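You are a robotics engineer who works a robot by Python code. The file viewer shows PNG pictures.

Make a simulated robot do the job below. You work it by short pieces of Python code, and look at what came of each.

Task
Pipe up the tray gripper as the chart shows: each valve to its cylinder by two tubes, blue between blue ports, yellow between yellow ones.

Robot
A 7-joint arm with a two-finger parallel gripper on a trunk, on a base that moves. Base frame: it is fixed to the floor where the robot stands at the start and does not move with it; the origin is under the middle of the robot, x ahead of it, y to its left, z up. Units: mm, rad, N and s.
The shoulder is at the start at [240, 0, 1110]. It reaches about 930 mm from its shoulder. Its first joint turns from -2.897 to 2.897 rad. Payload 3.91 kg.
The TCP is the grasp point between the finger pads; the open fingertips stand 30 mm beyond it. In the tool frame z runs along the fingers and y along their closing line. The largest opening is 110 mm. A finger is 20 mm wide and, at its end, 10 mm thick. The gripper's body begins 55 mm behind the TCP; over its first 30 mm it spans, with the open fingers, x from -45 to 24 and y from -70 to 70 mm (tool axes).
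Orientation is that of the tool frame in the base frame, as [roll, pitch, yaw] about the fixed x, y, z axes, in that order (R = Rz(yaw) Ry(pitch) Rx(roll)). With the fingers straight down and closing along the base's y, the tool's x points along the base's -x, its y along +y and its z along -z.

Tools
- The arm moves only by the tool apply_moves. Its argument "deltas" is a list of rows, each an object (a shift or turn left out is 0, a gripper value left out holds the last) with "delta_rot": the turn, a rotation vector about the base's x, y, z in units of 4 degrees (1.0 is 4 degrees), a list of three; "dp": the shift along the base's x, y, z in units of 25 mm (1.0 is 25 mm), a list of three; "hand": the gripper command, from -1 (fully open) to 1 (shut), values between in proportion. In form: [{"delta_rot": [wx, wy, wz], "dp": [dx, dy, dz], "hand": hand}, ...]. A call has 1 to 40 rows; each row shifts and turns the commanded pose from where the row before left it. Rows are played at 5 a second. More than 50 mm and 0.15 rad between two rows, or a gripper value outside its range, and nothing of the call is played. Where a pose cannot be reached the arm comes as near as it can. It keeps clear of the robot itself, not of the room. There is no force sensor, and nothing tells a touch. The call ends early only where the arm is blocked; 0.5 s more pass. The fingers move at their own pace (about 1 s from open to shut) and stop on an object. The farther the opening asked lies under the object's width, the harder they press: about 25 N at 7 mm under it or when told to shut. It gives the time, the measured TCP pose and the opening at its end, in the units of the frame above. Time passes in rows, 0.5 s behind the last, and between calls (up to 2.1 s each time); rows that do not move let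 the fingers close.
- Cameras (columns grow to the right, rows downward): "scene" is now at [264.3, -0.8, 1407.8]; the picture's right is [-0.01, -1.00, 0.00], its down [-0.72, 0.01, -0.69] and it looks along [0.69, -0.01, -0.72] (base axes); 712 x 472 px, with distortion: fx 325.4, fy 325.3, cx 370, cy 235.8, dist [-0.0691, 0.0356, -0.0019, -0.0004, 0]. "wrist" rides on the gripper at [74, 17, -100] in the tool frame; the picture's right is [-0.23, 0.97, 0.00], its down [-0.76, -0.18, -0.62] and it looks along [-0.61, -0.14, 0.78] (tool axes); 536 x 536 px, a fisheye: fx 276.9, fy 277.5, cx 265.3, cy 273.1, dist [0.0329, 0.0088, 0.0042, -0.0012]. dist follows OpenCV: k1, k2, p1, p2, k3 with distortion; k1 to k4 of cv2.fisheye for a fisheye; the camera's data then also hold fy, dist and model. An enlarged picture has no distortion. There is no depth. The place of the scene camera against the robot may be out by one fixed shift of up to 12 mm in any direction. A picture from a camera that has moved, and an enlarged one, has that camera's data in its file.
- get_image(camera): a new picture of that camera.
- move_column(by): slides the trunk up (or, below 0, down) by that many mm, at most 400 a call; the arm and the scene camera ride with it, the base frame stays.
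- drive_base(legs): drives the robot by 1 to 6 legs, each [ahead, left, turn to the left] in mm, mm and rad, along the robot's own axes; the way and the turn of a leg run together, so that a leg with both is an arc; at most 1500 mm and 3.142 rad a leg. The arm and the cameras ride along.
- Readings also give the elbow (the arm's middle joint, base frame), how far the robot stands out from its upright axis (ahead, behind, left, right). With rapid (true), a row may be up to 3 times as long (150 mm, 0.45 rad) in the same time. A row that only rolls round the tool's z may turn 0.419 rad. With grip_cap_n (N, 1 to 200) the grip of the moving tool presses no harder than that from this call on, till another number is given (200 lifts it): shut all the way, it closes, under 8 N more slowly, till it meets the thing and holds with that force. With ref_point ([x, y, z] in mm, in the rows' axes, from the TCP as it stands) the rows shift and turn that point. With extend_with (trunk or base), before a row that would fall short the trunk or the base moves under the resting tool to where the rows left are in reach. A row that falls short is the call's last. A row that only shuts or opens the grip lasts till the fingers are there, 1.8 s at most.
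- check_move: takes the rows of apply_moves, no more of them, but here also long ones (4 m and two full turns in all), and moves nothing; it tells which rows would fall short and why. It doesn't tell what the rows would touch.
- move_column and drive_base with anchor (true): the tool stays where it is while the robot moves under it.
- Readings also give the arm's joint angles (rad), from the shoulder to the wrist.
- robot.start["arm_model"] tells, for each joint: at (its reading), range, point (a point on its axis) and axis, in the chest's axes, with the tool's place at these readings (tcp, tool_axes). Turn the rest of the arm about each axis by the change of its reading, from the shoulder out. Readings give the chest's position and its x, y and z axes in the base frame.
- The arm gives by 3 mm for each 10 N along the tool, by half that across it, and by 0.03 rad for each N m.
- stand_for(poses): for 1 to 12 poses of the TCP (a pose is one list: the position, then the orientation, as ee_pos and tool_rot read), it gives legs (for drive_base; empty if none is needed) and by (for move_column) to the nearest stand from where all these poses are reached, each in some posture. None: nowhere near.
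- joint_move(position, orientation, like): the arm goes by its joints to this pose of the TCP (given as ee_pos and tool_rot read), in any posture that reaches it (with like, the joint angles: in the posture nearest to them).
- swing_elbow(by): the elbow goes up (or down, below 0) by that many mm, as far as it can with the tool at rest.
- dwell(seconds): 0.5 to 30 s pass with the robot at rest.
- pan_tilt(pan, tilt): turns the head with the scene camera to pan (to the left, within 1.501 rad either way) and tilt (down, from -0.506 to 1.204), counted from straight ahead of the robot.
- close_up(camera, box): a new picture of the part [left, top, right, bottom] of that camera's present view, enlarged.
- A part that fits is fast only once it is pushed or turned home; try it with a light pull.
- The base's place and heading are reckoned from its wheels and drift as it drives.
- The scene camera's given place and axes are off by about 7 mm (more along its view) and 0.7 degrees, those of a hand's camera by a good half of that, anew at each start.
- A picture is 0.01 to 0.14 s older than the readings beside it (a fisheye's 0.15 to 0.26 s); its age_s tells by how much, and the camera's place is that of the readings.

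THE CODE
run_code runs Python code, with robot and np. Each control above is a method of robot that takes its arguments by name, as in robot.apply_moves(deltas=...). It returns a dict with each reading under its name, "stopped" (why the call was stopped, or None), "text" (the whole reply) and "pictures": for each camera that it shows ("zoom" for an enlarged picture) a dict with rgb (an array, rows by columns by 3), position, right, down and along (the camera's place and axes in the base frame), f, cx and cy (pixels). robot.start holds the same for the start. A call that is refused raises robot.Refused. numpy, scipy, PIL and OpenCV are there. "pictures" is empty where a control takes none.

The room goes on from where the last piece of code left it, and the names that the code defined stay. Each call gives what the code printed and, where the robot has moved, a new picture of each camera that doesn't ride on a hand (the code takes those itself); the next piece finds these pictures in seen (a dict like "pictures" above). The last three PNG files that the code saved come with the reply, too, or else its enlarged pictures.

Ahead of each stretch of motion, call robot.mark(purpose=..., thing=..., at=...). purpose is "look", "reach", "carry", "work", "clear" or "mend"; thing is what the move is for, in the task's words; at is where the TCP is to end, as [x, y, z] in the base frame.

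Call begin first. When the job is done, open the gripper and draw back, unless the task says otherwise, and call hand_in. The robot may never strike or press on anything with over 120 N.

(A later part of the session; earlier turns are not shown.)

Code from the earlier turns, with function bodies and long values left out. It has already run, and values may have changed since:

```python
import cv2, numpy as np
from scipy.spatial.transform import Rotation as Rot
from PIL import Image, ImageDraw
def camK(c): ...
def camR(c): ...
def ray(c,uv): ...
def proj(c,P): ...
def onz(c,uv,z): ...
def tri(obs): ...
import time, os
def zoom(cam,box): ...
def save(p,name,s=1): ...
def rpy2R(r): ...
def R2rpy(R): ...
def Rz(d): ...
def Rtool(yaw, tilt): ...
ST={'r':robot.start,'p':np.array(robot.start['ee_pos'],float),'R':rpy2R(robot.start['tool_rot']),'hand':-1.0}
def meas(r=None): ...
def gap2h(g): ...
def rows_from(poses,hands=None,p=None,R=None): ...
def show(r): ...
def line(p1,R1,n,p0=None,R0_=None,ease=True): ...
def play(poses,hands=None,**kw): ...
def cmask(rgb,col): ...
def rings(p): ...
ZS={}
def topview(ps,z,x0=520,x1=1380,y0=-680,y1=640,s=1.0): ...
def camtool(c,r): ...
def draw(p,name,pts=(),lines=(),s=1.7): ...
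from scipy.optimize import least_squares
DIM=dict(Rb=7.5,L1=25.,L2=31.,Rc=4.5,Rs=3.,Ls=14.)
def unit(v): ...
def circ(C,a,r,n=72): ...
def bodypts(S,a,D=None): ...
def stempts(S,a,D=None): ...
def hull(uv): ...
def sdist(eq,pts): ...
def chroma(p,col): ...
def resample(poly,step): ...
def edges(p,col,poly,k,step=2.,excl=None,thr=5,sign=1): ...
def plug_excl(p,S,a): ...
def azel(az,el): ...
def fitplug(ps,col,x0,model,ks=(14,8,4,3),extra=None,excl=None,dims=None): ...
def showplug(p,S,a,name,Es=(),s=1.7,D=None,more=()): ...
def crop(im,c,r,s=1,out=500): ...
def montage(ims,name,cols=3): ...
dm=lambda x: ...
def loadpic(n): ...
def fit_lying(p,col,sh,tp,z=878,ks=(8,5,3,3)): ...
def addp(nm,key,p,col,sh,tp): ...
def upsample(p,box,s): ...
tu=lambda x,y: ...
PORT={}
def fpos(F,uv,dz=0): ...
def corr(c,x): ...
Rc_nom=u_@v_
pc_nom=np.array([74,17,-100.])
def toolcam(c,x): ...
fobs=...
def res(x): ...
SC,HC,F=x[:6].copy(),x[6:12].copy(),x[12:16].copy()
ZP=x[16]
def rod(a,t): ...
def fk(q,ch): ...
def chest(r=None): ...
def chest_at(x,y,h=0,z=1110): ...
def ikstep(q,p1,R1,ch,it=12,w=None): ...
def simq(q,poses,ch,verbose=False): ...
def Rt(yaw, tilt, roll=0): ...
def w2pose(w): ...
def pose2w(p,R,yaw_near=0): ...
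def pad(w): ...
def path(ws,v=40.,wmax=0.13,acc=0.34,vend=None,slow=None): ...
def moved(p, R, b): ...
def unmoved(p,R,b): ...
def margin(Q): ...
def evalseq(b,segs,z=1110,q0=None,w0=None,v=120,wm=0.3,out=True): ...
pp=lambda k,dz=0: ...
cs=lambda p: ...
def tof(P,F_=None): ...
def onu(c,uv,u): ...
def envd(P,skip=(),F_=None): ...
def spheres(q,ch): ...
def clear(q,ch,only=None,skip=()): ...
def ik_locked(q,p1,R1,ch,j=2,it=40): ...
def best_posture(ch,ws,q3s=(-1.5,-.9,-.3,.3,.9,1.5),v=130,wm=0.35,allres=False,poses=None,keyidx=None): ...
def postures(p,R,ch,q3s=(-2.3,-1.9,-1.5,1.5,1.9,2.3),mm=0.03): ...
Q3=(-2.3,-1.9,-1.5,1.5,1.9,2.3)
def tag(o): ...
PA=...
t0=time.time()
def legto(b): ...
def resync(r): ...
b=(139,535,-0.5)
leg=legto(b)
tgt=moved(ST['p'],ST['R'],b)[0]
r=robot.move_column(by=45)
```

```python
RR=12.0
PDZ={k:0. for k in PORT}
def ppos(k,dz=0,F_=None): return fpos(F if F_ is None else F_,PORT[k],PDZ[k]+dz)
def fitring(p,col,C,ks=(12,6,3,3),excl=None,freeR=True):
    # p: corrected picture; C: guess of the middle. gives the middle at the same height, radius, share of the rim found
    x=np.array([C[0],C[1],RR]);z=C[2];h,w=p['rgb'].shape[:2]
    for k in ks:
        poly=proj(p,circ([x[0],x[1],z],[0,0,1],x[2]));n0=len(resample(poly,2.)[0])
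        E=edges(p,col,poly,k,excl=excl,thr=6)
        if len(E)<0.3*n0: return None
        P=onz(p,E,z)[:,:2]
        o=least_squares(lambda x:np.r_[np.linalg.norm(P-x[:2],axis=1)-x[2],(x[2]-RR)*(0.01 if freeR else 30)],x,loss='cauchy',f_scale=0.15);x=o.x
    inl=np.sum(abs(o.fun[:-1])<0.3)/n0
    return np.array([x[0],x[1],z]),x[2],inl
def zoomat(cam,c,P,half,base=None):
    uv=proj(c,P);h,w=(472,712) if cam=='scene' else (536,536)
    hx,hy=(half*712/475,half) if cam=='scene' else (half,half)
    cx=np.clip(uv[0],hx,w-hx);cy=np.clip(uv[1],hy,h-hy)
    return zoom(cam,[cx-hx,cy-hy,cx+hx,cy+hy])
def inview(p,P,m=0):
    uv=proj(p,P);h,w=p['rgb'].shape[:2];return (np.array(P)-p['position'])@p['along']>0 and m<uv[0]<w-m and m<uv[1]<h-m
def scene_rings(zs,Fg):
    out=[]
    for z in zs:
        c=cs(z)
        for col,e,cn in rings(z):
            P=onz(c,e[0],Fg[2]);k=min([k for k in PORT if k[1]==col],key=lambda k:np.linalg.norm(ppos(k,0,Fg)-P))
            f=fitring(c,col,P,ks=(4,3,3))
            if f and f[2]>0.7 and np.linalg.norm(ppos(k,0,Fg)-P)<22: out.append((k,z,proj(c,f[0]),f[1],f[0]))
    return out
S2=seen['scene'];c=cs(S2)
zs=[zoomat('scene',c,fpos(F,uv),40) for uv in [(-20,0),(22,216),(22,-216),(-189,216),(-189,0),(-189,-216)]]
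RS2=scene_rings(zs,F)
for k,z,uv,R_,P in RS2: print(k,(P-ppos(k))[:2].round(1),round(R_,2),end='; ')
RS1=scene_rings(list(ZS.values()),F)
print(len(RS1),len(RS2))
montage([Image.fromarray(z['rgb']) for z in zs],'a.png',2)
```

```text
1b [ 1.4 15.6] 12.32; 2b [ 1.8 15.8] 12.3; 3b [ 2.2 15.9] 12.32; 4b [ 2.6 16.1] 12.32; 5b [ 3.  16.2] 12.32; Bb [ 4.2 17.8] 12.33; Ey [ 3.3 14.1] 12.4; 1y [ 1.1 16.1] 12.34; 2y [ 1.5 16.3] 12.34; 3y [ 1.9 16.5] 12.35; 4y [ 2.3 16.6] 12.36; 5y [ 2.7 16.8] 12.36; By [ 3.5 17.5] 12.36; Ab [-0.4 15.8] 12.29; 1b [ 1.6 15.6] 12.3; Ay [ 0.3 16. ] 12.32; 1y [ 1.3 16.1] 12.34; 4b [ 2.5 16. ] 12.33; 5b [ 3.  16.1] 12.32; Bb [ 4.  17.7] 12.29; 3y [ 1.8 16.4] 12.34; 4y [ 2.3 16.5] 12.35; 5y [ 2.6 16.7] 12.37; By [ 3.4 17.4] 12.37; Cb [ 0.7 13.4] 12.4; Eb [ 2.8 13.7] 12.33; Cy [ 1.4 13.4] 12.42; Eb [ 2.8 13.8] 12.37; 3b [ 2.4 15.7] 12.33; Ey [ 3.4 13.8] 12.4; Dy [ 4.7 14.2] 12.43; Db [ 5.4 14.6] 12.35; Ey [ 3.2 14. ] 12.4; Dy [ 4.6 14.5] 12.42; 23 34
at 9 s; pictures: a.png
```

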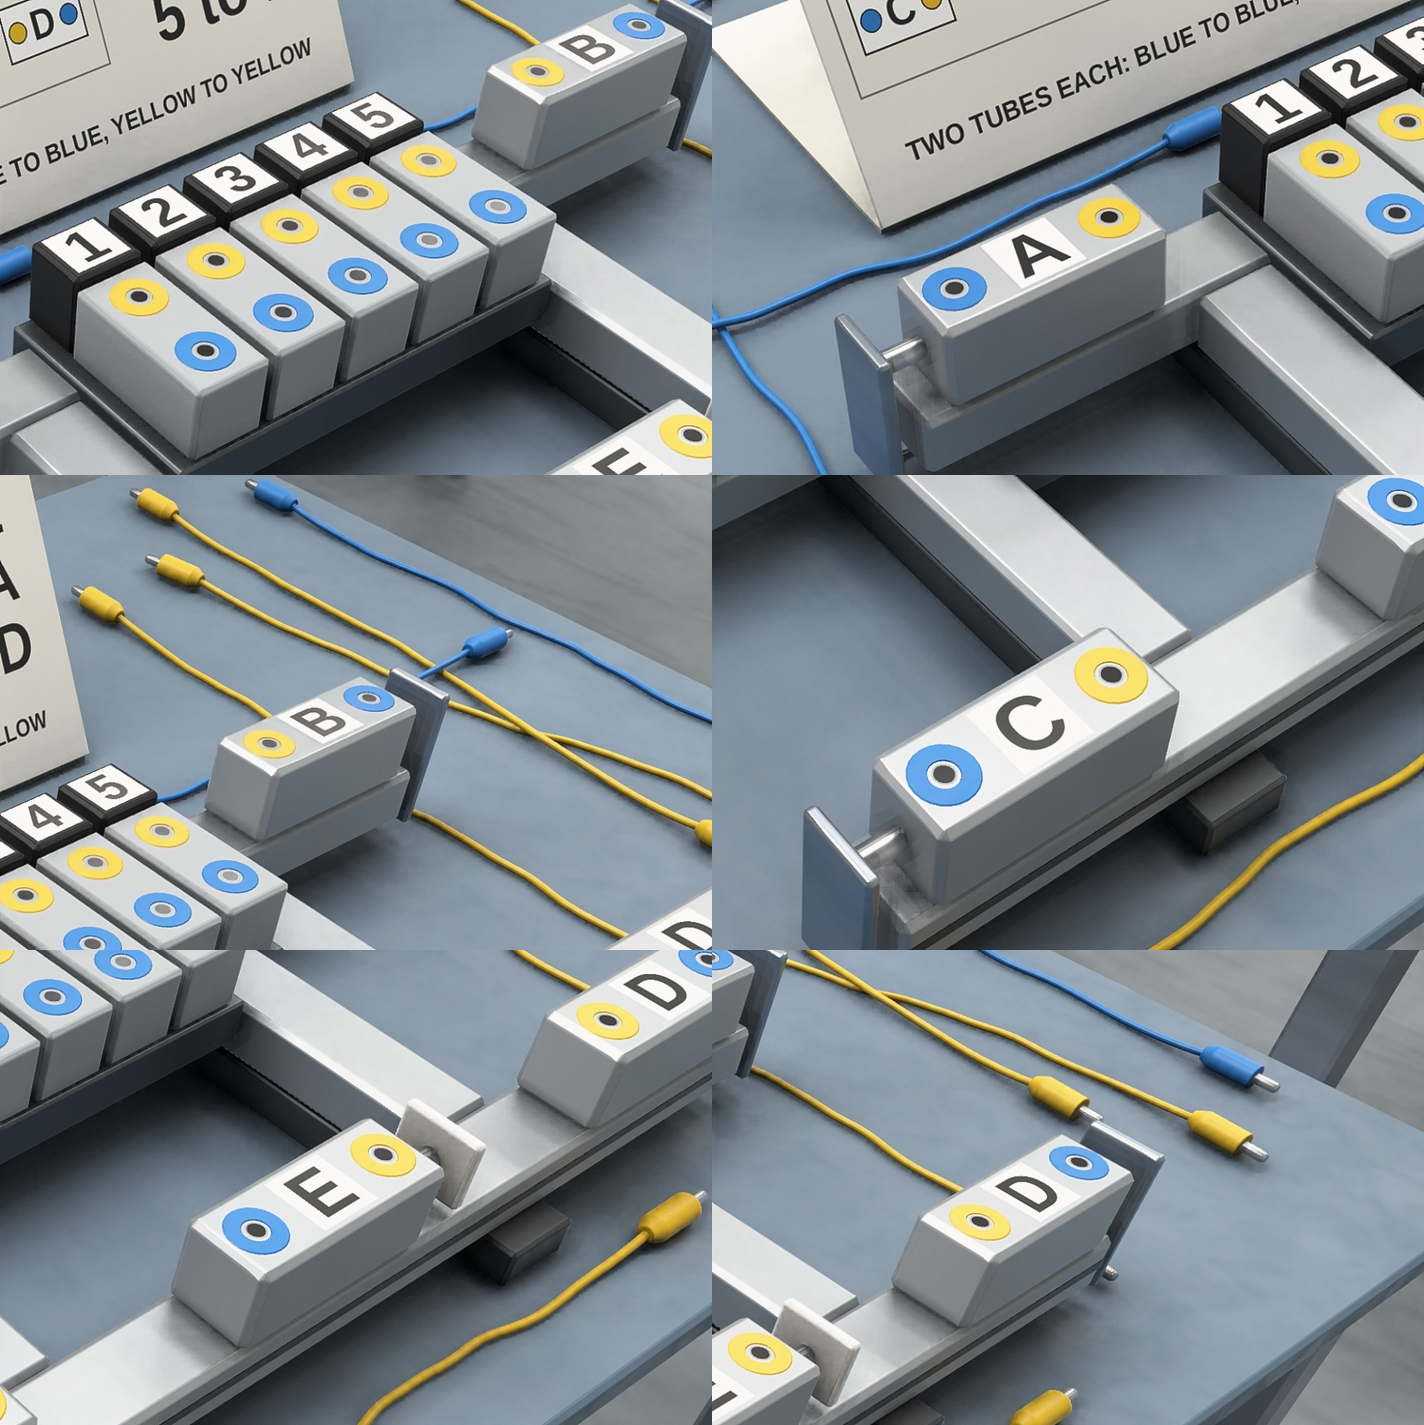

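```python
def layout(g):
    p,ub,uA,uC,v1,v2,ve,dz=g;D={}
    for i in range(5): D['%dy'%(i+1)]=(0,2*p-p*i,dz);D['%db'%(i+1)]=(ub,2*p-p*i,dz)
    D.update(Ab=(uA,v2,0),Ay=(uA,v1,0),By=(uA,-v1,0),Bb=(uA,-v2,0),Cb=(uC,v2,0),Cy=(uC,v1,0),Eb=(uC,ve,0),Ey=(uC,-ve,0),Dy=(uC,-v1,0),Db=(uC,-v2,0));return D
G0=np.array([42.15,-42.2,22,-188.7,179.6,251.7,36.05,0])
def res2(x):
    D=layout(x[:8]);sc=x[8:14];F1=x[14:18];F2=np.r_[x[18:20],x[16],x[20]];r=[]
    for RS,Fk,n in((RS1,F1,np.zeros(6)),(RS2,F2,x[21:27])):
        for k,z,uv,_,_ in RS: r+=list((proj(corr(corr(z,sc),n),fpos(Fk,D[k][:2],D[k][2]))-uv)/z['f']/0.0002)
    return np.r_[r,(sc[:3]-SC[:3])/2,(sc[3:]-SC[3:])/.003,(x[16]-F[2])/2,x[21:24]/.4,x[24:27]/.0005]
o=least_squares(res2,np.r_[G0,SC,F,F[0]+2,F[1]+16,F[3],np.zeros(6)],x_scale='jac');x=o.x;sd=np.sqrt(np.diag(np.linalg.inv(o.jac.T@o.jac)))
print(o.cost,len(o.fun));print(x[:8],sd[:8]);print(x[8:14],sd[8:14]);print(x[14:21],x[21:])
Fst0=F.copy();SC=x[8:14].copy();Fst0b=x[14:18].copy();F=np.r_[x[18:20],x[16],x[20]]
for k,v in layout(x[:8]).items(): PORT[k]=v[:2];PDZ[k]=v[2]
pp=lambda k,dz=0:list(ppos(k,dz))
def f2w(u,v,z=0): return fpos(F,(u,v),z)
L3l=f2w(*tof([967.6,470.1,ZP],Fst0));print('L3l',L3l,tof(L3l))
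ch=chest();q=np.array(ST['r']['joint angles'])
ya=45
ws=[[L3l[0]-5,L3l[1]+5,1000,-75,-42],[L3l[0],L3l[1],859,-75,-50],[940,655,1130,-70,-35],[780,595,1130,(-70+ya)/2,0],pp('Cb',90)+[ya,40],pp('Cb',12)+[ya,40]]
for t in best_posture(ch,ws,(-2.4,-2.2,-2.0,-1.8,-1.6),v=80,wm=.25): print('m %.2f'%t[1],t[2],t[3].round(2),t[4].round(2))
```

```text
8.548241556908787 127
[  42.164  -42.123   22.082 -188.637  179.625  251.857   36.104   -0.035] [0.232 0.239 0.158 1.024 0.989 1.384 0.207 0.075]
[ 2.963  3.196 14.748 -0.001  0.003  0.003] [2.    1.951 1.948 0.    0.002 0.002]
[888.945 -46.218 941.604   0.112 892.16  -31.577   0.124] [-0.    -0.237 -0.247  0.001  0.    -0.   ]
L3l [967.082 486.095 856.736] [138.186 504.482 -84.868]
m 0.08 (np.float64(56.05529906085951), 'fore', 'pA') [ 0.17  1.62 -1.6   1.01  2.36 -1.51  1.64] [ 1.53  1.03 -1.3   2.12  1.7  -1.54 -0.72]
at 9 s; pictures: none, as the robot has not moved
```

```python
def best_posture(ch,ws,q3s=Q3,v=90,wm=0.25,poses=None,branch=None,qs=None):
    poses=poses or path(ws,v=v,wmax=wm,acc=5);out=[]
    sh=ch[0]+ch[1]@[100,0,0];d=np.array([np.linalg.norm(p-205*R[:,2]-sh) for p,R in poses])
    if d.max()>714 or d.min()<280: return []
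    for q0 in (qs if qs is not None else postures(*w2pose(pad(ws[0])),ch,q3s,0.05)):
        if branch and q0[5]*branch<0: continue
        q=q0;m=9;c=(999,);ok=True
        for p,R in poses:
            q,e,pts=ikstep(q,p,R,ch);M=margin(q)[3:]
            if e>2 or M.min()<0.01: ok=False;break
            m=min(m,M.min());c=min(c,clear(q,ch,'arm'))
        if ok: out.append((min(m,.3)+min(c[0],40)/100,m,(round(float(c[0])),)+c[1:],q0,q))
    return sorted(out,key=lambda t:-t[0])
def jsim(q0,q1,ch,n=24):
    P=[fk(q0+(q1-q0)*s,ch) for s in np.linspace(0,1,n)];T=np.array([p[0] for p in P]);a,b=T[0],T[-1]
    t=np.clip((T-a)@(b-a)/max((b-a)@(b-a),1),0,1);dev=np.linalg.norm(T-(a+np.outer(t,b-a)),axis=1).max()
    c=min(clear(q0+(q1-q0)*s,ch) for s in np.linspace(0,1,n))
    return dict(dev=round(dev),sink=round(min(a[2],b[2])-T[:,2].min()),clear=(round(float(c[0])),)+c[1:],lo=T.min(0).round(),hi=T.max(0).round())
for t in best_posture(ch,ws,(-2.4,-2.2,-2.0,-1.8,-1.6)): print('m %.2f'%t[1],t[2],t[3].round(2),t[4].round(2),jsim(q,t[3],ch))
```

```text
m 0.18 (75, 'fore', 'pA') [ 0.16  1.73 -1.8   1.01  2.57 -1.44  1.56] [ 1.54  1.08 -1.34  2.12  1.73 -1.49 -0.72] {'dev': 284, 'sink': 9, 'clear': (46, 'body', 'sign'), 'lo': array([ 898.,  467., 1013.]), 'hi': array([1188.,  823., 1320.])}
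m 0.18 (70, 'fore', 'pA') [ 0.17  1.62 -1.6   1.01  2.36 -1.51  1.64] [ 1.53  1.03 -1.3   2.12  1.7  -1.54 -0.72] {'dev': 290, 'sink': 7, 'clear': (47, 'body', 'sign'), 'lo': array([ 899.,  470., 1015.]), 'hi': array([1190.,  823., 1328.])}
m 0.06 (80, 'fore', 'pA') [ 0.12  1.83 -2.    1.01  2.77 -1.39  1.46] [ 1.54  1.09 -1.35  2.12  1.73 -1.48 -0.73] {'dev': 278, 'sink': 10, 'clear': (45, 'body', 'sign'), 'lo': array([ 895.,  465., 1012.]), 'hi': array([1185.,  825., 1312.])}
at 9 s; pictures: none, as the robot has not moved
```

```python
from scipy.optimize import minimize
qT=best_posture(ch,ws,(-1.8,))[0][3]
def plen(qa,qb,n=8):
    T=np.array([fk(qa+(qb-qa)*s,ch)[0] for s in np.linspace(0,1,n)]);return np.linalg.norm(np.diff(T,axis=0),axis=1).sum()
def cost(x):
    qv=np.r_[x[:5],-0.3,x[5]]
    return plen(q,qv)+plen(qv,qT)+150*(np.abs(qv-q).max()+np.abs(qT-qv).max())+60*np.sum((qv-(q+qT)/2)**2)+3000*np.sum(np.maximum(0.15-margin(qv),0))
m=(q+qT)/2;o=minimize(cost,np.r_[m[:5],m[6]],method='Powell',options=dict(maxfev=2500));qv=np.r_[o.x[:5],-0.3,o.x[5]]
print(qv,plen(q,qv),plen(qv,qT),fk(qv,ch)[0],fk(qv,ch)[2][[3,5]],jsim(q,qv,ch),jsim(qv,qT,ch),sep='\n')
```

```text
[ 0.422  1.936 -1.866  1.983  0.875 -0.3    0.456]
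361.7054222934954
224.91120386821444
[ 931.287  558.549 1031.034]
[[ 582.774  189.982 1274.616]
 [ 798.146  448.079 1141.012]]
{'dev': 67, 'sink': 0, 'clear': (146, 'body', 'tray'), 'lo': array([ 868.,  559., 1031.]), 'hi': array([ 946.,  776., 1183.])}
{'dev': 62, 'sink': 43, 'clear': (139, 'body', 'pA'), 'lo': array([931., 442., 979.]), 'hi': array([1009.,  559., 1031.])}
at 9 s; pictures: none, as the robot has not moved
```

```python
def cost(qv):
    return plen(q,qv)+plen(qv,qT)+60*(np.abs(qv-q).max()+np.abs(qT-qv).max())+10*np.sum((qv-(q+qT)/2)**2)+3000*np.sum(np.maximum(0.15-margin(qv),0))+2000*max(0.2-abs(qv[5]),0)
best=[]
for s6 in(-.3,.3):
    x0=qv.copy();x0[5]=s6
    o=minimize(cost,x0,method='Nelder-Mead',options=dict(maxfev=2500,adaptive=True));best.append(o.x);v_=o.x
    print(v_,round(plen(q,v_)),round(plen(v_,qT)),fk(v_,ch)[0],fk(v_,ch)[2][[3,5]].round().tolist(),jsim(q,v_,ch),jsim(v_,qT,ch),sep='\n')
```

```text
[ 0.529  1.918 -1.823  2.087  0.818 -0.2    0.487]
316
255
[ 892.467  560.136 1045.235]
[[556.0, 165.0, 1270.0], [768.0, 429.0, 1142.0]]
{'dev': 62, 'sink': 0, 'clear': (155, 'body', 'tray'), 'lo': array([ 859.,  560., 1045.]), 'hi': array([ 908.,  758., 1183.])}
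{'dev': 62, 'sink': 41, 'clear': (134, 'body', 'pA'), 'lo': array([892., 435., 981.]), 'hi': array([1003.,  560., 1045.])}
[ 0.485  1.902 -1.91   1.96   0.926  0.2    0.535]
274
309
[ 900.025  578.427 1060.005]
[[569.0, 172.0, 1262.0], [803.0, 408.0, 1119.0]]
{'dev': 67, 'sink': 0, 'clear': (142, 'cam', 'table'), 'lo': array([ 847.,  578., 1060.]), 'hi': array([ 902.,  740., 1183.])}
{'dev': 79, 'sink': 40, 'clear': (139, 'body', 'pA'), 'lo': array([900., 439., 982.]), 'hi': array([1037.,  578., 1060.])}
at 9 s; pictures: none, as the robot has not moved
```

```python
def jmove(qt):
    p,R=fk(qt,chest())[:2]
    r=robot.joint_move(position=[float(v) for v in p],orientation=[float(v) for v in R2rpy(R)],like=[float(v) for v in qt])
    ST['r']=r;ST['p'],ST['R']=p,R;show(r);print('   wanted',qt.round(3),'err',meas(r)[0]-p);return r
qv=np.array([0.529,1.918,-1.823,2.087,0.818,-0.3,0.487])
robot.mark(purpose='reach',thing='plug of the top blue tube',at=[float(v) for v in w2pose(pad(ws[1]))[0]])
r=jmove(qv)
assert r['stopped'] is None and np.abs(np.array(r['joint angles'])-qv).max()<0.35
print(jsim(np.array(r['joint angles']),qT,ch))
r=jmove(qT)
hw=lambda p:corr(p,HC)
def wrist(): return robot.get_image(camera='wrist')['pictures']['wrist']
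W=wrist();save(W,'w.png',1.7)
Z=zoomat('wrist',hw(W),L3l,50);save(Z,'z.png',1.5)
```

```text
t 11.8 pos [899.6, 543.8, 1035.7] rot [-2.398, 0.796, -1.52] gap 109.9 q [0.539, 1.892, -1.806, 2.091, 0.846, -0.319, 0.443] elbow [555.1, 161.8, 1261.1] chest [256.2, 481.7, 1156.0] stopped None
   wanted [ 0.529  1.918 -1.823  2.087  0.818 -0.3    0.487] err [-1.503  0.028 -0.824]
{'dev': 64, 'sink': 46, 'clear': (130, 'body', 'pA'), 'lo': array([900., 433., 976.]), 'hi': array([ 992.,  543., 1036.])}
t 14.6 pos [966.1, 470.4, 1022.6] rot [-3.139, -0.731, 1.831] gap 109.9 q [0.166, 1.688, -1.714, 1.007, 2.48, -1.471, 1.597] elbow [654.3, 247.6, 1187.2] chest [256.7, 482.1, 1152.2] stopped None
   wanted [ 0.156  1.728 -1.8    1.007  2.565 -1.439  1.558] err [-0.931 -1.36  -0.041]
at 15 s; pictures: scene, w.png, z.png
```

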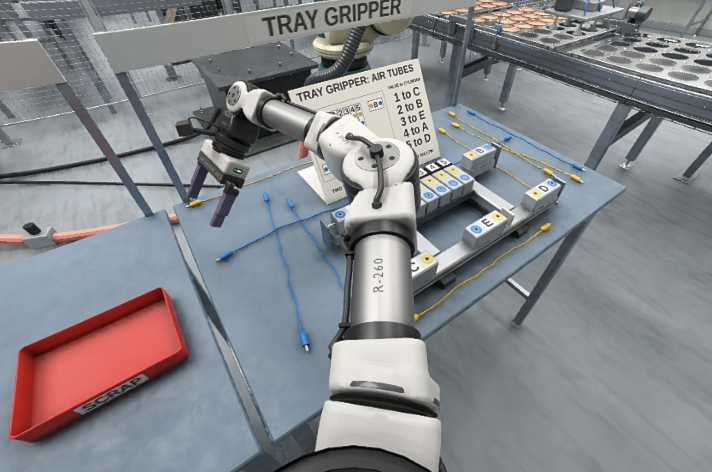

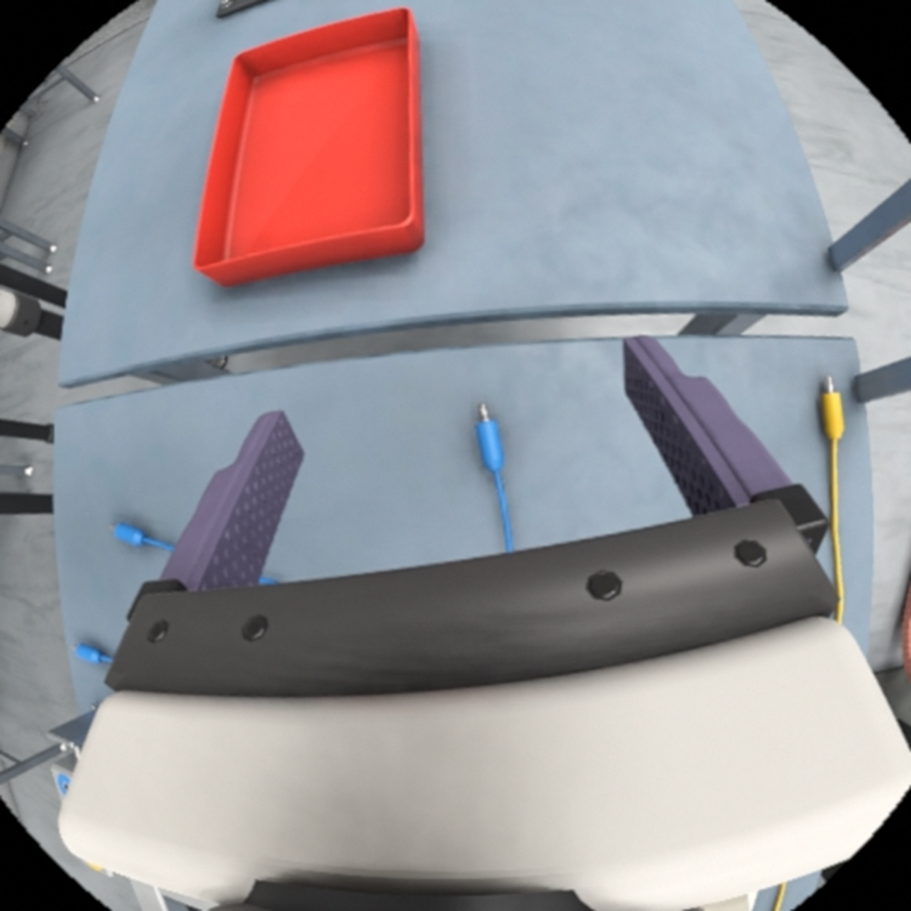

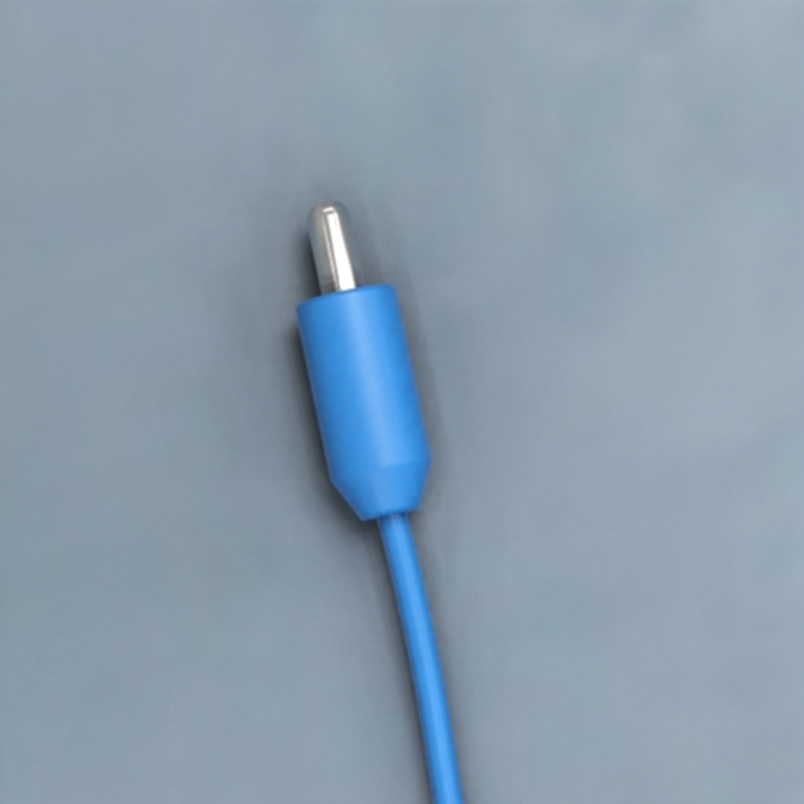

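```python
S=seen['scene']
Zs=zoomat('scene',cs(S),L3l,40)
mdz=lambda x:(x[:3],azel(x[3],0))
dmz=lambda x:dict(DIM,Rb=x[4],L1=x[5],L2=x[6],Rc=x[7])
Sw,aw,e=fit_lying(hw(Z),'b',(346/1.5,297/1.5),(327/1.5,205/1.5),z=ZP);print('wrist',Sw,np.degrees(np.arctan2(aw[1],aw[0])),e)
x,Es,e=fitplug([cs(Zs)],'b',np.r_[Sw[:2],np.arctan2(aw[1],aw[0])],lambda x:(np.array([x[0],x[1],ZP]),azel(x[2],0)));print('scene',x,e)
x,Es,e=fitplug([hw(Z),cs(Zs)],'b',np.r_[(Sw+np.r_[x[:2],ZP])/2,x[2],6.8,24,30,4],mdz,dims=dmz,ks=(12,8,4,3,3));print(x,e)
x,Es,e=fitplug([hw(Z)],'b',np.r_[Sw[:2],x[3],6.8,24,30,4],lambda x:(np.array([x[0],x[1],ZP]),azel(x[2],0)),dims=lambda x:dict(DIM,Rb=x[3],L1=x[4],L2=x[5],Rc=x[6]),ks=(6,4,3,3));print(x,e)
showplug(hw(Z),np.r_[x[:2],ZP],azel(x[2],0),'a.png',D=dict(DIM,Rb=x[3],L1=x[4],L2=x[5],Rc=x[6]),s=1.7)
def gripper_lines(c,p,R,gap):
    L=[]
    for sg in(-1,1):
        L.append(proj(c,np.array([[10,sg*gap/2,-10],[10,sg*gap/2,30],[-10,sg*gap/2,30],[-10,sg*gap/2,-10]])@R.T+p))
    for z in(-55,-120): L.append((proj(c,np.array([[24,54,z],[24,-54,z],[-45,-54,z],[-45,54,z],[24,54,z]])@R.T+p),(0,255,0)))
    return L
p,R=meas();Zg=zoomat('scene',cs(S),p-90*R[:,2],85)
draw(Zg,'b.png',lines=gripper_lines(cs(Zg),p,R,109.9),pts=[proj(cs(Zg),R@pc_nom+p),proj(cs(Zg),p-205*R[:,2])],s=1.9)
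print(camtool(W,ST['r'])[0], fk(ST['r']['joint angles'],chest())[0]-p)
```

```text
wrist [959.456 499.986 855.873] 106.03852296621855 0.7337034209101319
scene [964.514 498.737   8.132] 0.40925897563462854
[959.305 500.131 860.22    8.147   6.685  23.49   29.312   3.833] 0.10022111365857711
[958.901 500.671   8.147   6.791  23.831  29.758   3.877] 0.06005644384160291
[  74.103   16.95  -100.551] [ 0.952  0.737 -0.325]
at 15 s; pictures: a.png, b.png
```

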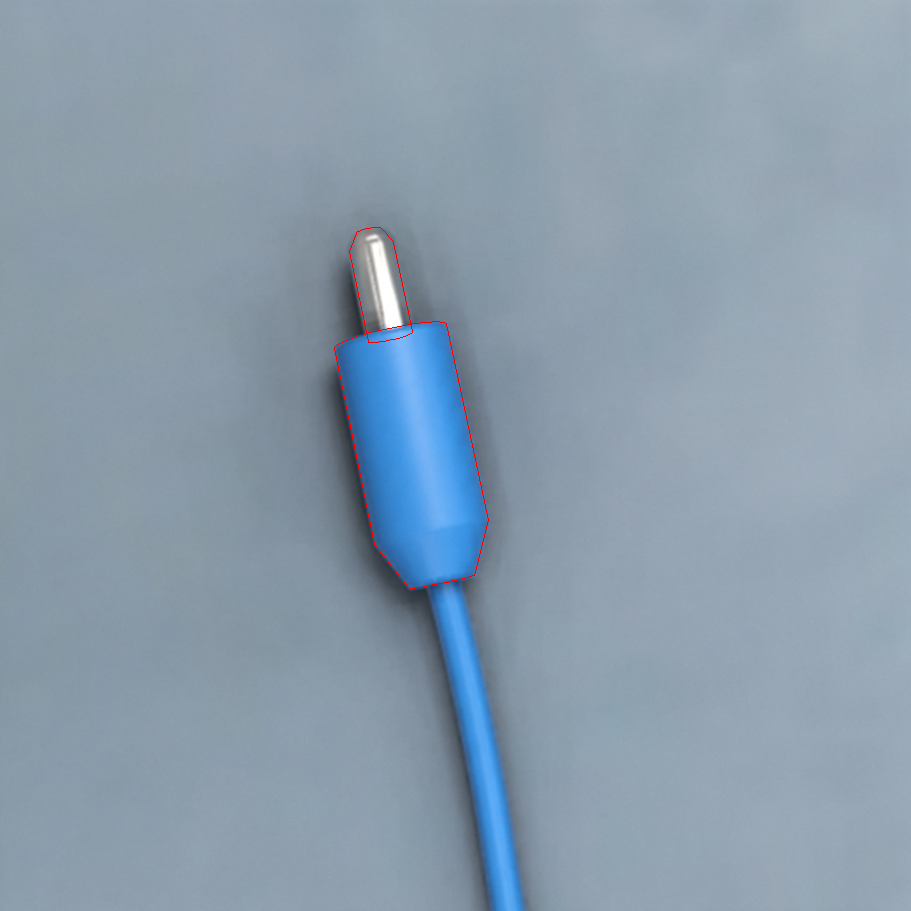

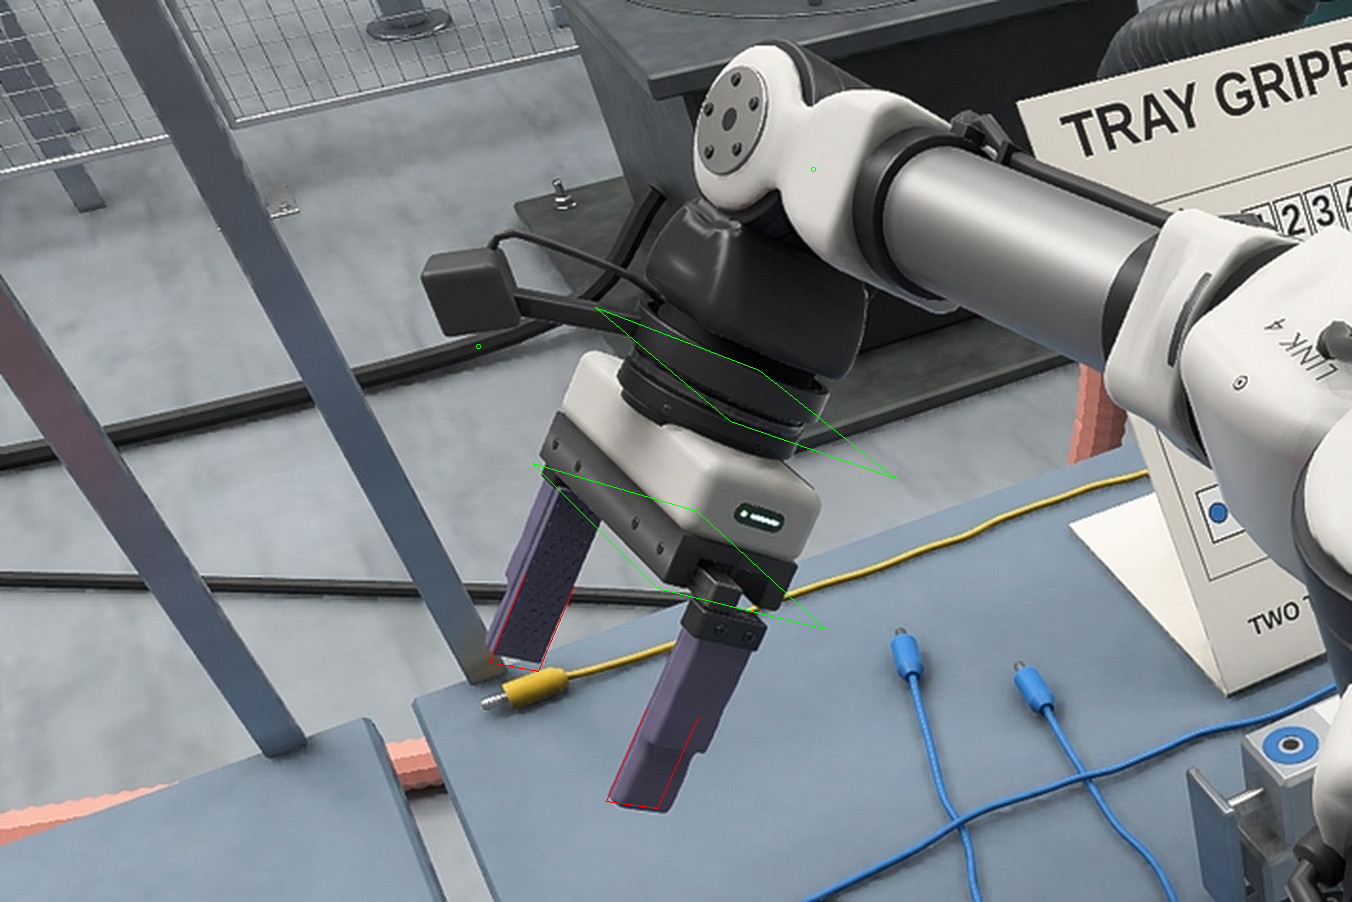

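```python
DIM.update(Rb=6.84,L1=24.,L2=30.,Rc=3.9,Rs=2.8,Ls=13.)
def curw(yaw_near=None):
    w=pose2w(ST['p'],ST['R'],ST.get('yaw',0) if yaw_near is None else yaw_near);return w
def go(ws,gap=None,gfrom=0.0,gto=1.0,check=True,extra=0,dry=False,kw=None,**pk):
    w0=curw(ws[0][3]) if 'yaw' not in ST else curw()
    poses=path([w0]+list(ws),**pk);n=len(poses);poses+= [poses[-1]]*extra
    hands=None
    if gap is not None:
        h0,h1=ST['hand'],gap2h(gap);hands=[h0+(h1-h0)*float(np.clip(((i+1)/n-gfrom)/max(gto-gfrom,1e-6),0,1)) for i in range(len(poses))]
    if dry or check:
        ch=chest();Q,E=simq(ST['r']['joint angles'],poses,ch);c=min(clear(q_,ch) for q_ in Q)
        txt=robot.check_move(deltas=rows_from(poses))['text'] if len(poses)<=40 else 'too many rows'
        print('rows',len(poses),'| sim err %.1f'%E.max(),'marg',margin(Q).min(0).round(2),'clear',round(c[0]),c[1:],'|',txt[:400])
        if dry: return Q,poses
        assert txt.startswith('every row is in reach'),txt
    r=play(poses,hands,**(kw or {}));ST['yaw']=ws[-1][3];return r
Sg=np.r_[x[:2],ZP];ag=azel(x[2],0);Za=Z;ra=ST['r']
yaw=(np.degrees(x[2])+180+180)%360-180;print(yaw)
T=Sg-12*ag
r=go([[T[0],T[1],888,yaw,-50]],gap=32,gto=0.7,v=35)
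W=wrist();Z=zoomat('wrist',hw(W),Sg-10*ag,55);save(Z,'z.png',1.7)
```

```text
-73.21649240995157
rows 7 | sim err 0.1 marg [2.7  0.49 0.83 0.78 0.38 0.52 1.41] clear 59 ('body', 'table') | every row is in reach
t 16.4 pos [970.3, 466.8, 905.7] rot [-3.139, -0.87, 1.86] gap 32.4 q [0.105, 1.44, -1.688, 0.808, 2.428, -1.501, 1.401] elbow [658.8, 268.4, 1099.8] chest [256.7, 482.0, 1152.2] stopped None
   err [ 1.298 -0.38  -1.584] [-0.174  0.048 -0.1  ]
at 16 s; pictures: scene, z.png
```

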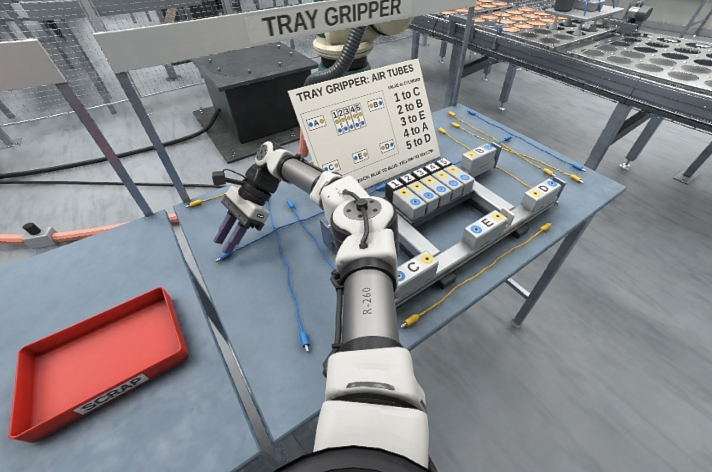

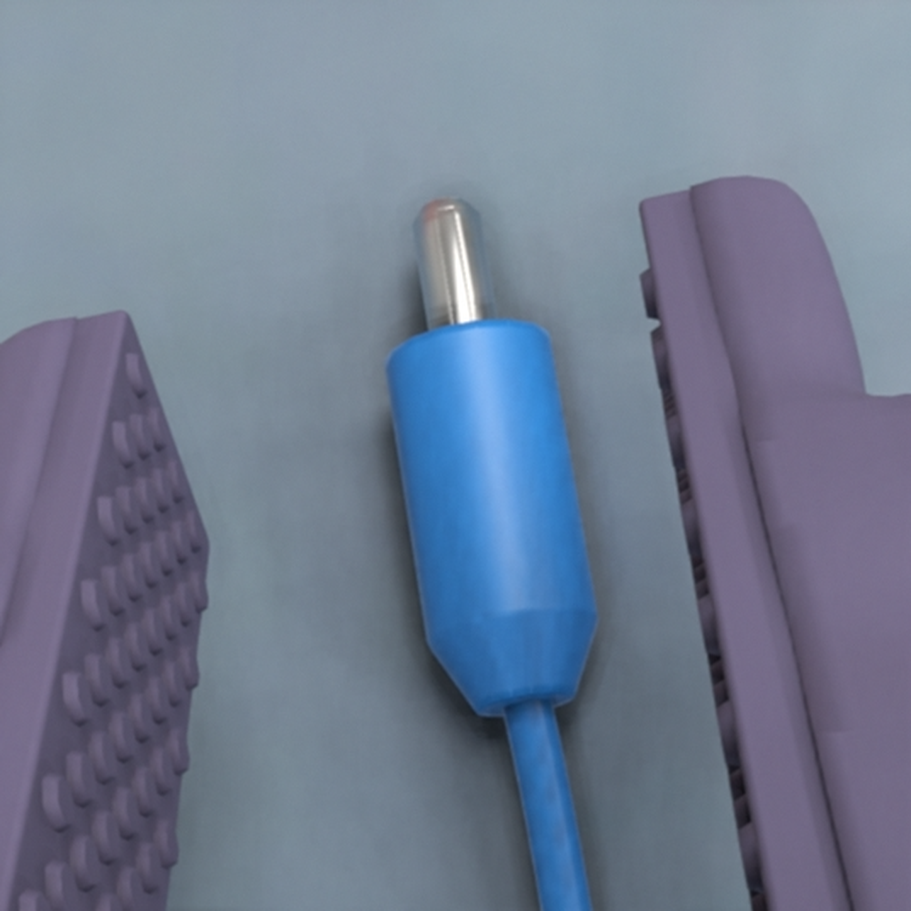

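```python
def poses3(r,W=None):
    a=meas(r)[0];b=fk(r['joint angles'],chest(r))[0];out=[a,b]
    if W is not None: out.append(W['position']-camR(W)@Rc_nom.T@pc_nom)
    return np.array(out)
print(poses3(ST['r'],W),ST['p'],sep='\n')
zz=[]
for P_ in (Za,Z):
    xx,Es,e=fitplug([hw(P_)],'b',np.r_[Sg,x[2]],mdz,ks=(14,8,4,3));print('fixed size',xx,e)
    xx,Es,e=fitplug([hw(P_)],'b',np.r_[xx[:2],xx[3],6.8,24,30,4],lambda x:(np.array([x[0],x[1],855]),azel(x[2],0)),dims=lambda x:dict(DIM,Rb=x[3],L1=x[4],L2=x[5],Rc=x[6]),ks=(6,4,3));print('free size at 855',xx,e,hw(P_)['position']);zz.append((xx,hw(P_)['position'][2]))
for i in (3,4,5):
    (a,ha),(b,hb)=zz;k1=a[i]/(ha-855);k2=b[i]/(hb-855);z_=(k1*ha-k2*hb)/(k1-k2);print('z',z_,'size',k1*(ha-z_))
xx,Es,e=fitplug([hw(Za),hw(Z)],'b',np.r_[Sg,x[2],6.8,24,30,4],mdz,dims=dmz,ks=(8,4,3,3));print(xx,e)
showplug(hw(Z),xx[:3],azel(xx[3],0),'a.png',D=dmz(xx),more=gripper_lines(toolcam(Z,HC),np.zeros(3),np.eye(3),32.4)[:2])
```

```text
[[970.3   466.8   905.7  ]
 [970.457 466.388 905.882]
 [970.69  466.664 905.282]]
[969.002 467.18  907.284]
fixed size [958.704 500.941 853.724   8.147] 0.0650582847410135
free size at 855 [958.822 500.774   8.147   6.811  23.913  29.846   3.884] 0.06345008431142674 [ 985.352  464.825 1144.559]
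fixed size [960.92  501.84  852.501   8.146] 0.13802168875153598
free size at 855 [961.419 500.992   8.146   6.753  23.586  29.443   3.888] 0.10234678022311527 [ 994.822  445.903 1024.197]
z 851.4168110693337 size 6.8956312225398335
z 849.229817241677 size 24.389955171192724
z 849.3240497801629 size 30.430994956366533
[958.828 500.773 855.049   8.147   6.811  23.898  29.842   3.888] 0.06630489102315096
at 16 s; pictures: a.png
```

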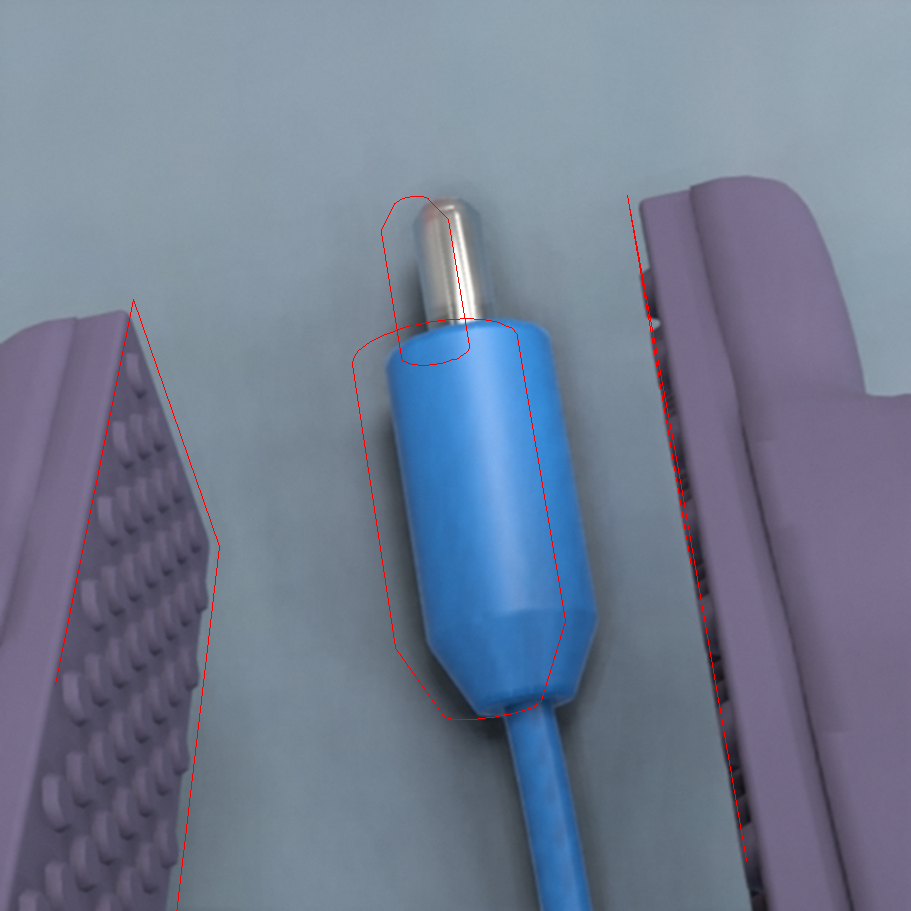

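```python
S=seen['scene'];Zs=zoomat('scene',cs(S),Sg+[0,-15,20],39)
p,R=meas();xs,Es,e=fitplug([cs(Zs)],'b',np.r_[964,499,x[2]],lambda x:(np.array([x[0],x[1],853]),azel(x[2],0)));print(xs,e)
im=showplug(cs(Zs),np.r_[xs[:2],853],azel(xs[2],0),None,s=5,more=gripper_lines(cs(Zs),p,R,32.4)[:2])
cc=(proj(cs(Zs),Sg+[0,-12,18])+.5)*5;box=(int(cc[0]-500),int(cc[1]-450),int(cc[0]+500),int(cc[1]+450));print(box)
im.crop(box).save('a.png')
draw(Zs,None,s=5).crop(box).save('b.png')
```

```text
[967.154 499.225   8.142] 0.20468149833550342
(1274, 769, 2274, 1669)
at 16 s; pictures: a.png, b.png
```

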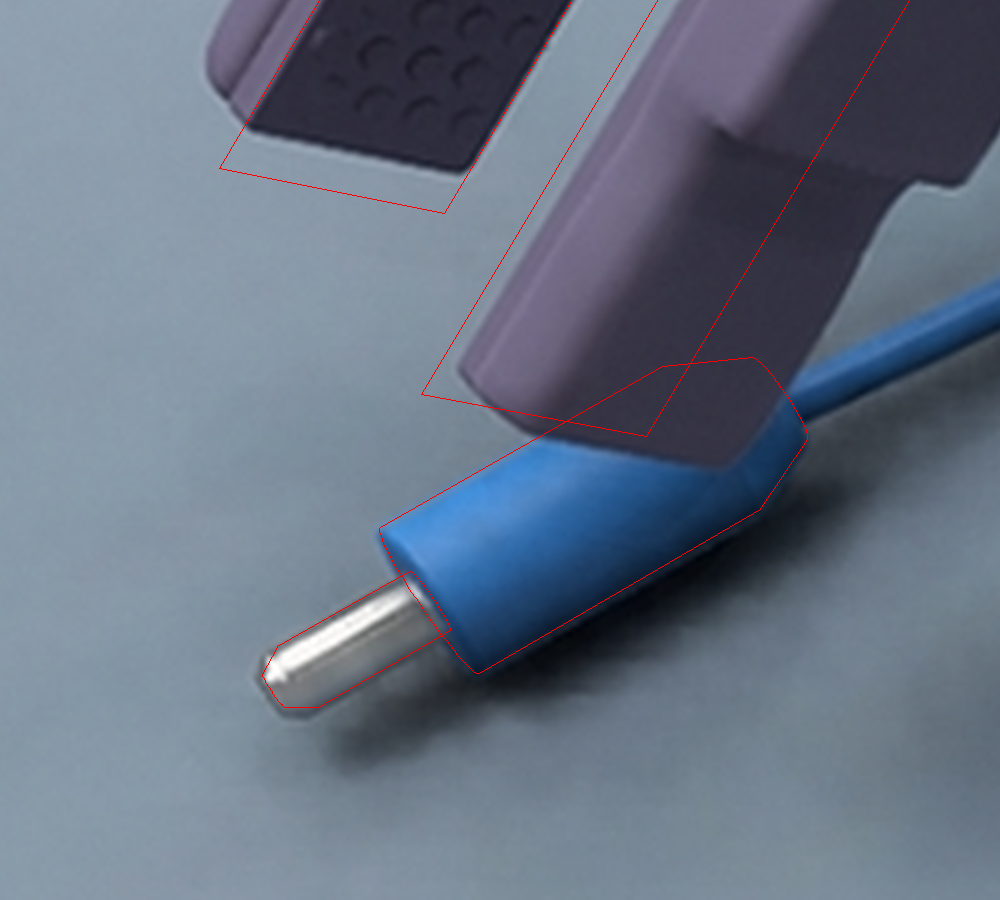

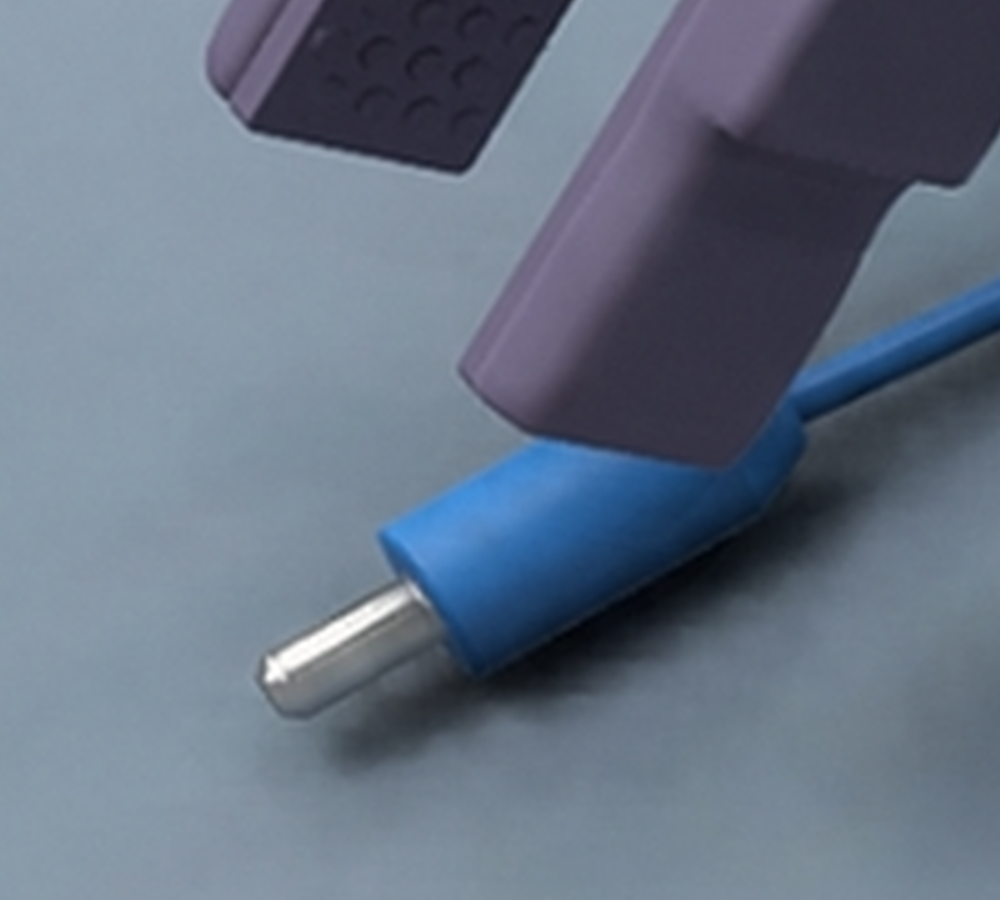

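```python
def tocam_base(ct,p,R):
    q=dict(ct);q['position']=R@ct['position']+p;q['right'],q['down'],q['along']=(R@camR(ct)).T;return q
cZ=tocam_base(toolcam(Z,HC),p,R)
xw,Es,e=fitplug([cZ],'b',np.r_[960.9,501.8,852.5,8.146],mdz,ks=(14,8,4,3));print(xw)
Cw=xw[:3]-12*azel(xw[3],0);Cs=np.r_[xs[:2],853]-12*azel(xs[2],0)
c_=cs(Zs);off=np.mean([ (np.array(box[:2])+uv)/5-.5-proj(c_,R@np.array(t)+p) for uv,t in [((250,129),(9.5,16.9,30)),((465,176),(-9.5,16.9,30)),((458,370),(9.5,-16.9,30))]],0);print(off)
X,err=tri([(cZ,proj(cZ,Cw)),(c_,proj(c_,Cs)-off)]);print(X,err,Cw)
for (sx,sy),uv in [((1,-1),(125,310)),((-1,-1),(210,546)),((1,1),(641,199))]:
    fobs.append((Z,(sx,sy),(uv[0]/1.7,uv[1]/1.7),32.4))
    print(proj(toolcam(Z,HC),[9.5*sx,16.9*sy,30])*1.7,uv)
```

```text
[960.498 501.978 852.926   8.147]
[ 5.568 -6.679]
[964.58  489.769 856.342] [0.16, 0.16] [963.963 490.489 852.926]
[124.951 308.3  ] (125, 310)
[207.457 542.67 ] (210, 546)
[639.703 199.947] (641, 199)
at 16 s; pictures: none, as the robot has not moved
```

```python
def measw():
    r=ST['r'];p=poses3(r).mean(0);return pose2w(p,meas(r)[1],ST['yaw'])
def grip(gap,**kw):
    h=gap2h(gap);r=robot.apply_moves(deltas=[{'hand':h}],**kw);ST['r']=r;ST['hand']=h;show(r);return r
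e_=measw()-curw();print(e_)
tw=np.array([964.1,490.3,855.6])-e_[:3]
r=go([[*tw,yaw,-50]],gap=26,v=14)
W=wrist();Z0=zoomat('wrist',hw(W),Sg-8*ag,55)
print(poses3(ST['r'],W))
r=grip(0)
W=wrist();Z=zoomat('wrist',hw(W),Sg-8*ag,55)
Zs=zoomat('scene',cs(robot.get_image(camera='scene')['pictures']['scene']),Sg,39)
montage([draw(Z0,None,s=1.3),draw(Z,None,s=1.3)],'a.png',2);crop(draw(Zs,None,s=4),proj(cs(Zs),Sg+[5,-12,5]),90,4,800).save('b.png')
```

```text
[ 1.398 -0.633 -1.554 -0.1    0.153 -0.096]
rows 5 | sim err 0.0 marg [2.76 0.73 0.87 0.73 0.43 0.51 1.6 ] clear 28 ('body', 'table') | every row is in reach
t 18.2 pos [969.7, 469.8, 877.1] rot [-3.138, -0.87, 1.858] gap 25.3 q [0.077, 1.396, -1.707, 0.756, 2.421, -1.489, 1.354] elbow [662.1, 278.2, 1086.2] chest [256.4, 482.0, 1155.7] stopped None
   err [0.362 0.87  0.663] [-0.184  0.083 -0.17 ]
[[969.7   469.8   877.1  ]
 [969.35  469.51  877.158]
 [969.383 468.465 878.021]]
t 18.8 pos [969.7, 469.8, 877.1] rot [-3.138, -0.872, 1.86] gap 12.6 q [0.077, 1.396, -1.707, 0.756, 2.421, -1.489, 1.354] elbow [662.1, 278.2, 1086.2] chest [256.4, 482.0, 1155.7] stopped None
at 19 s; pictures: scene, a.png, b.png
```

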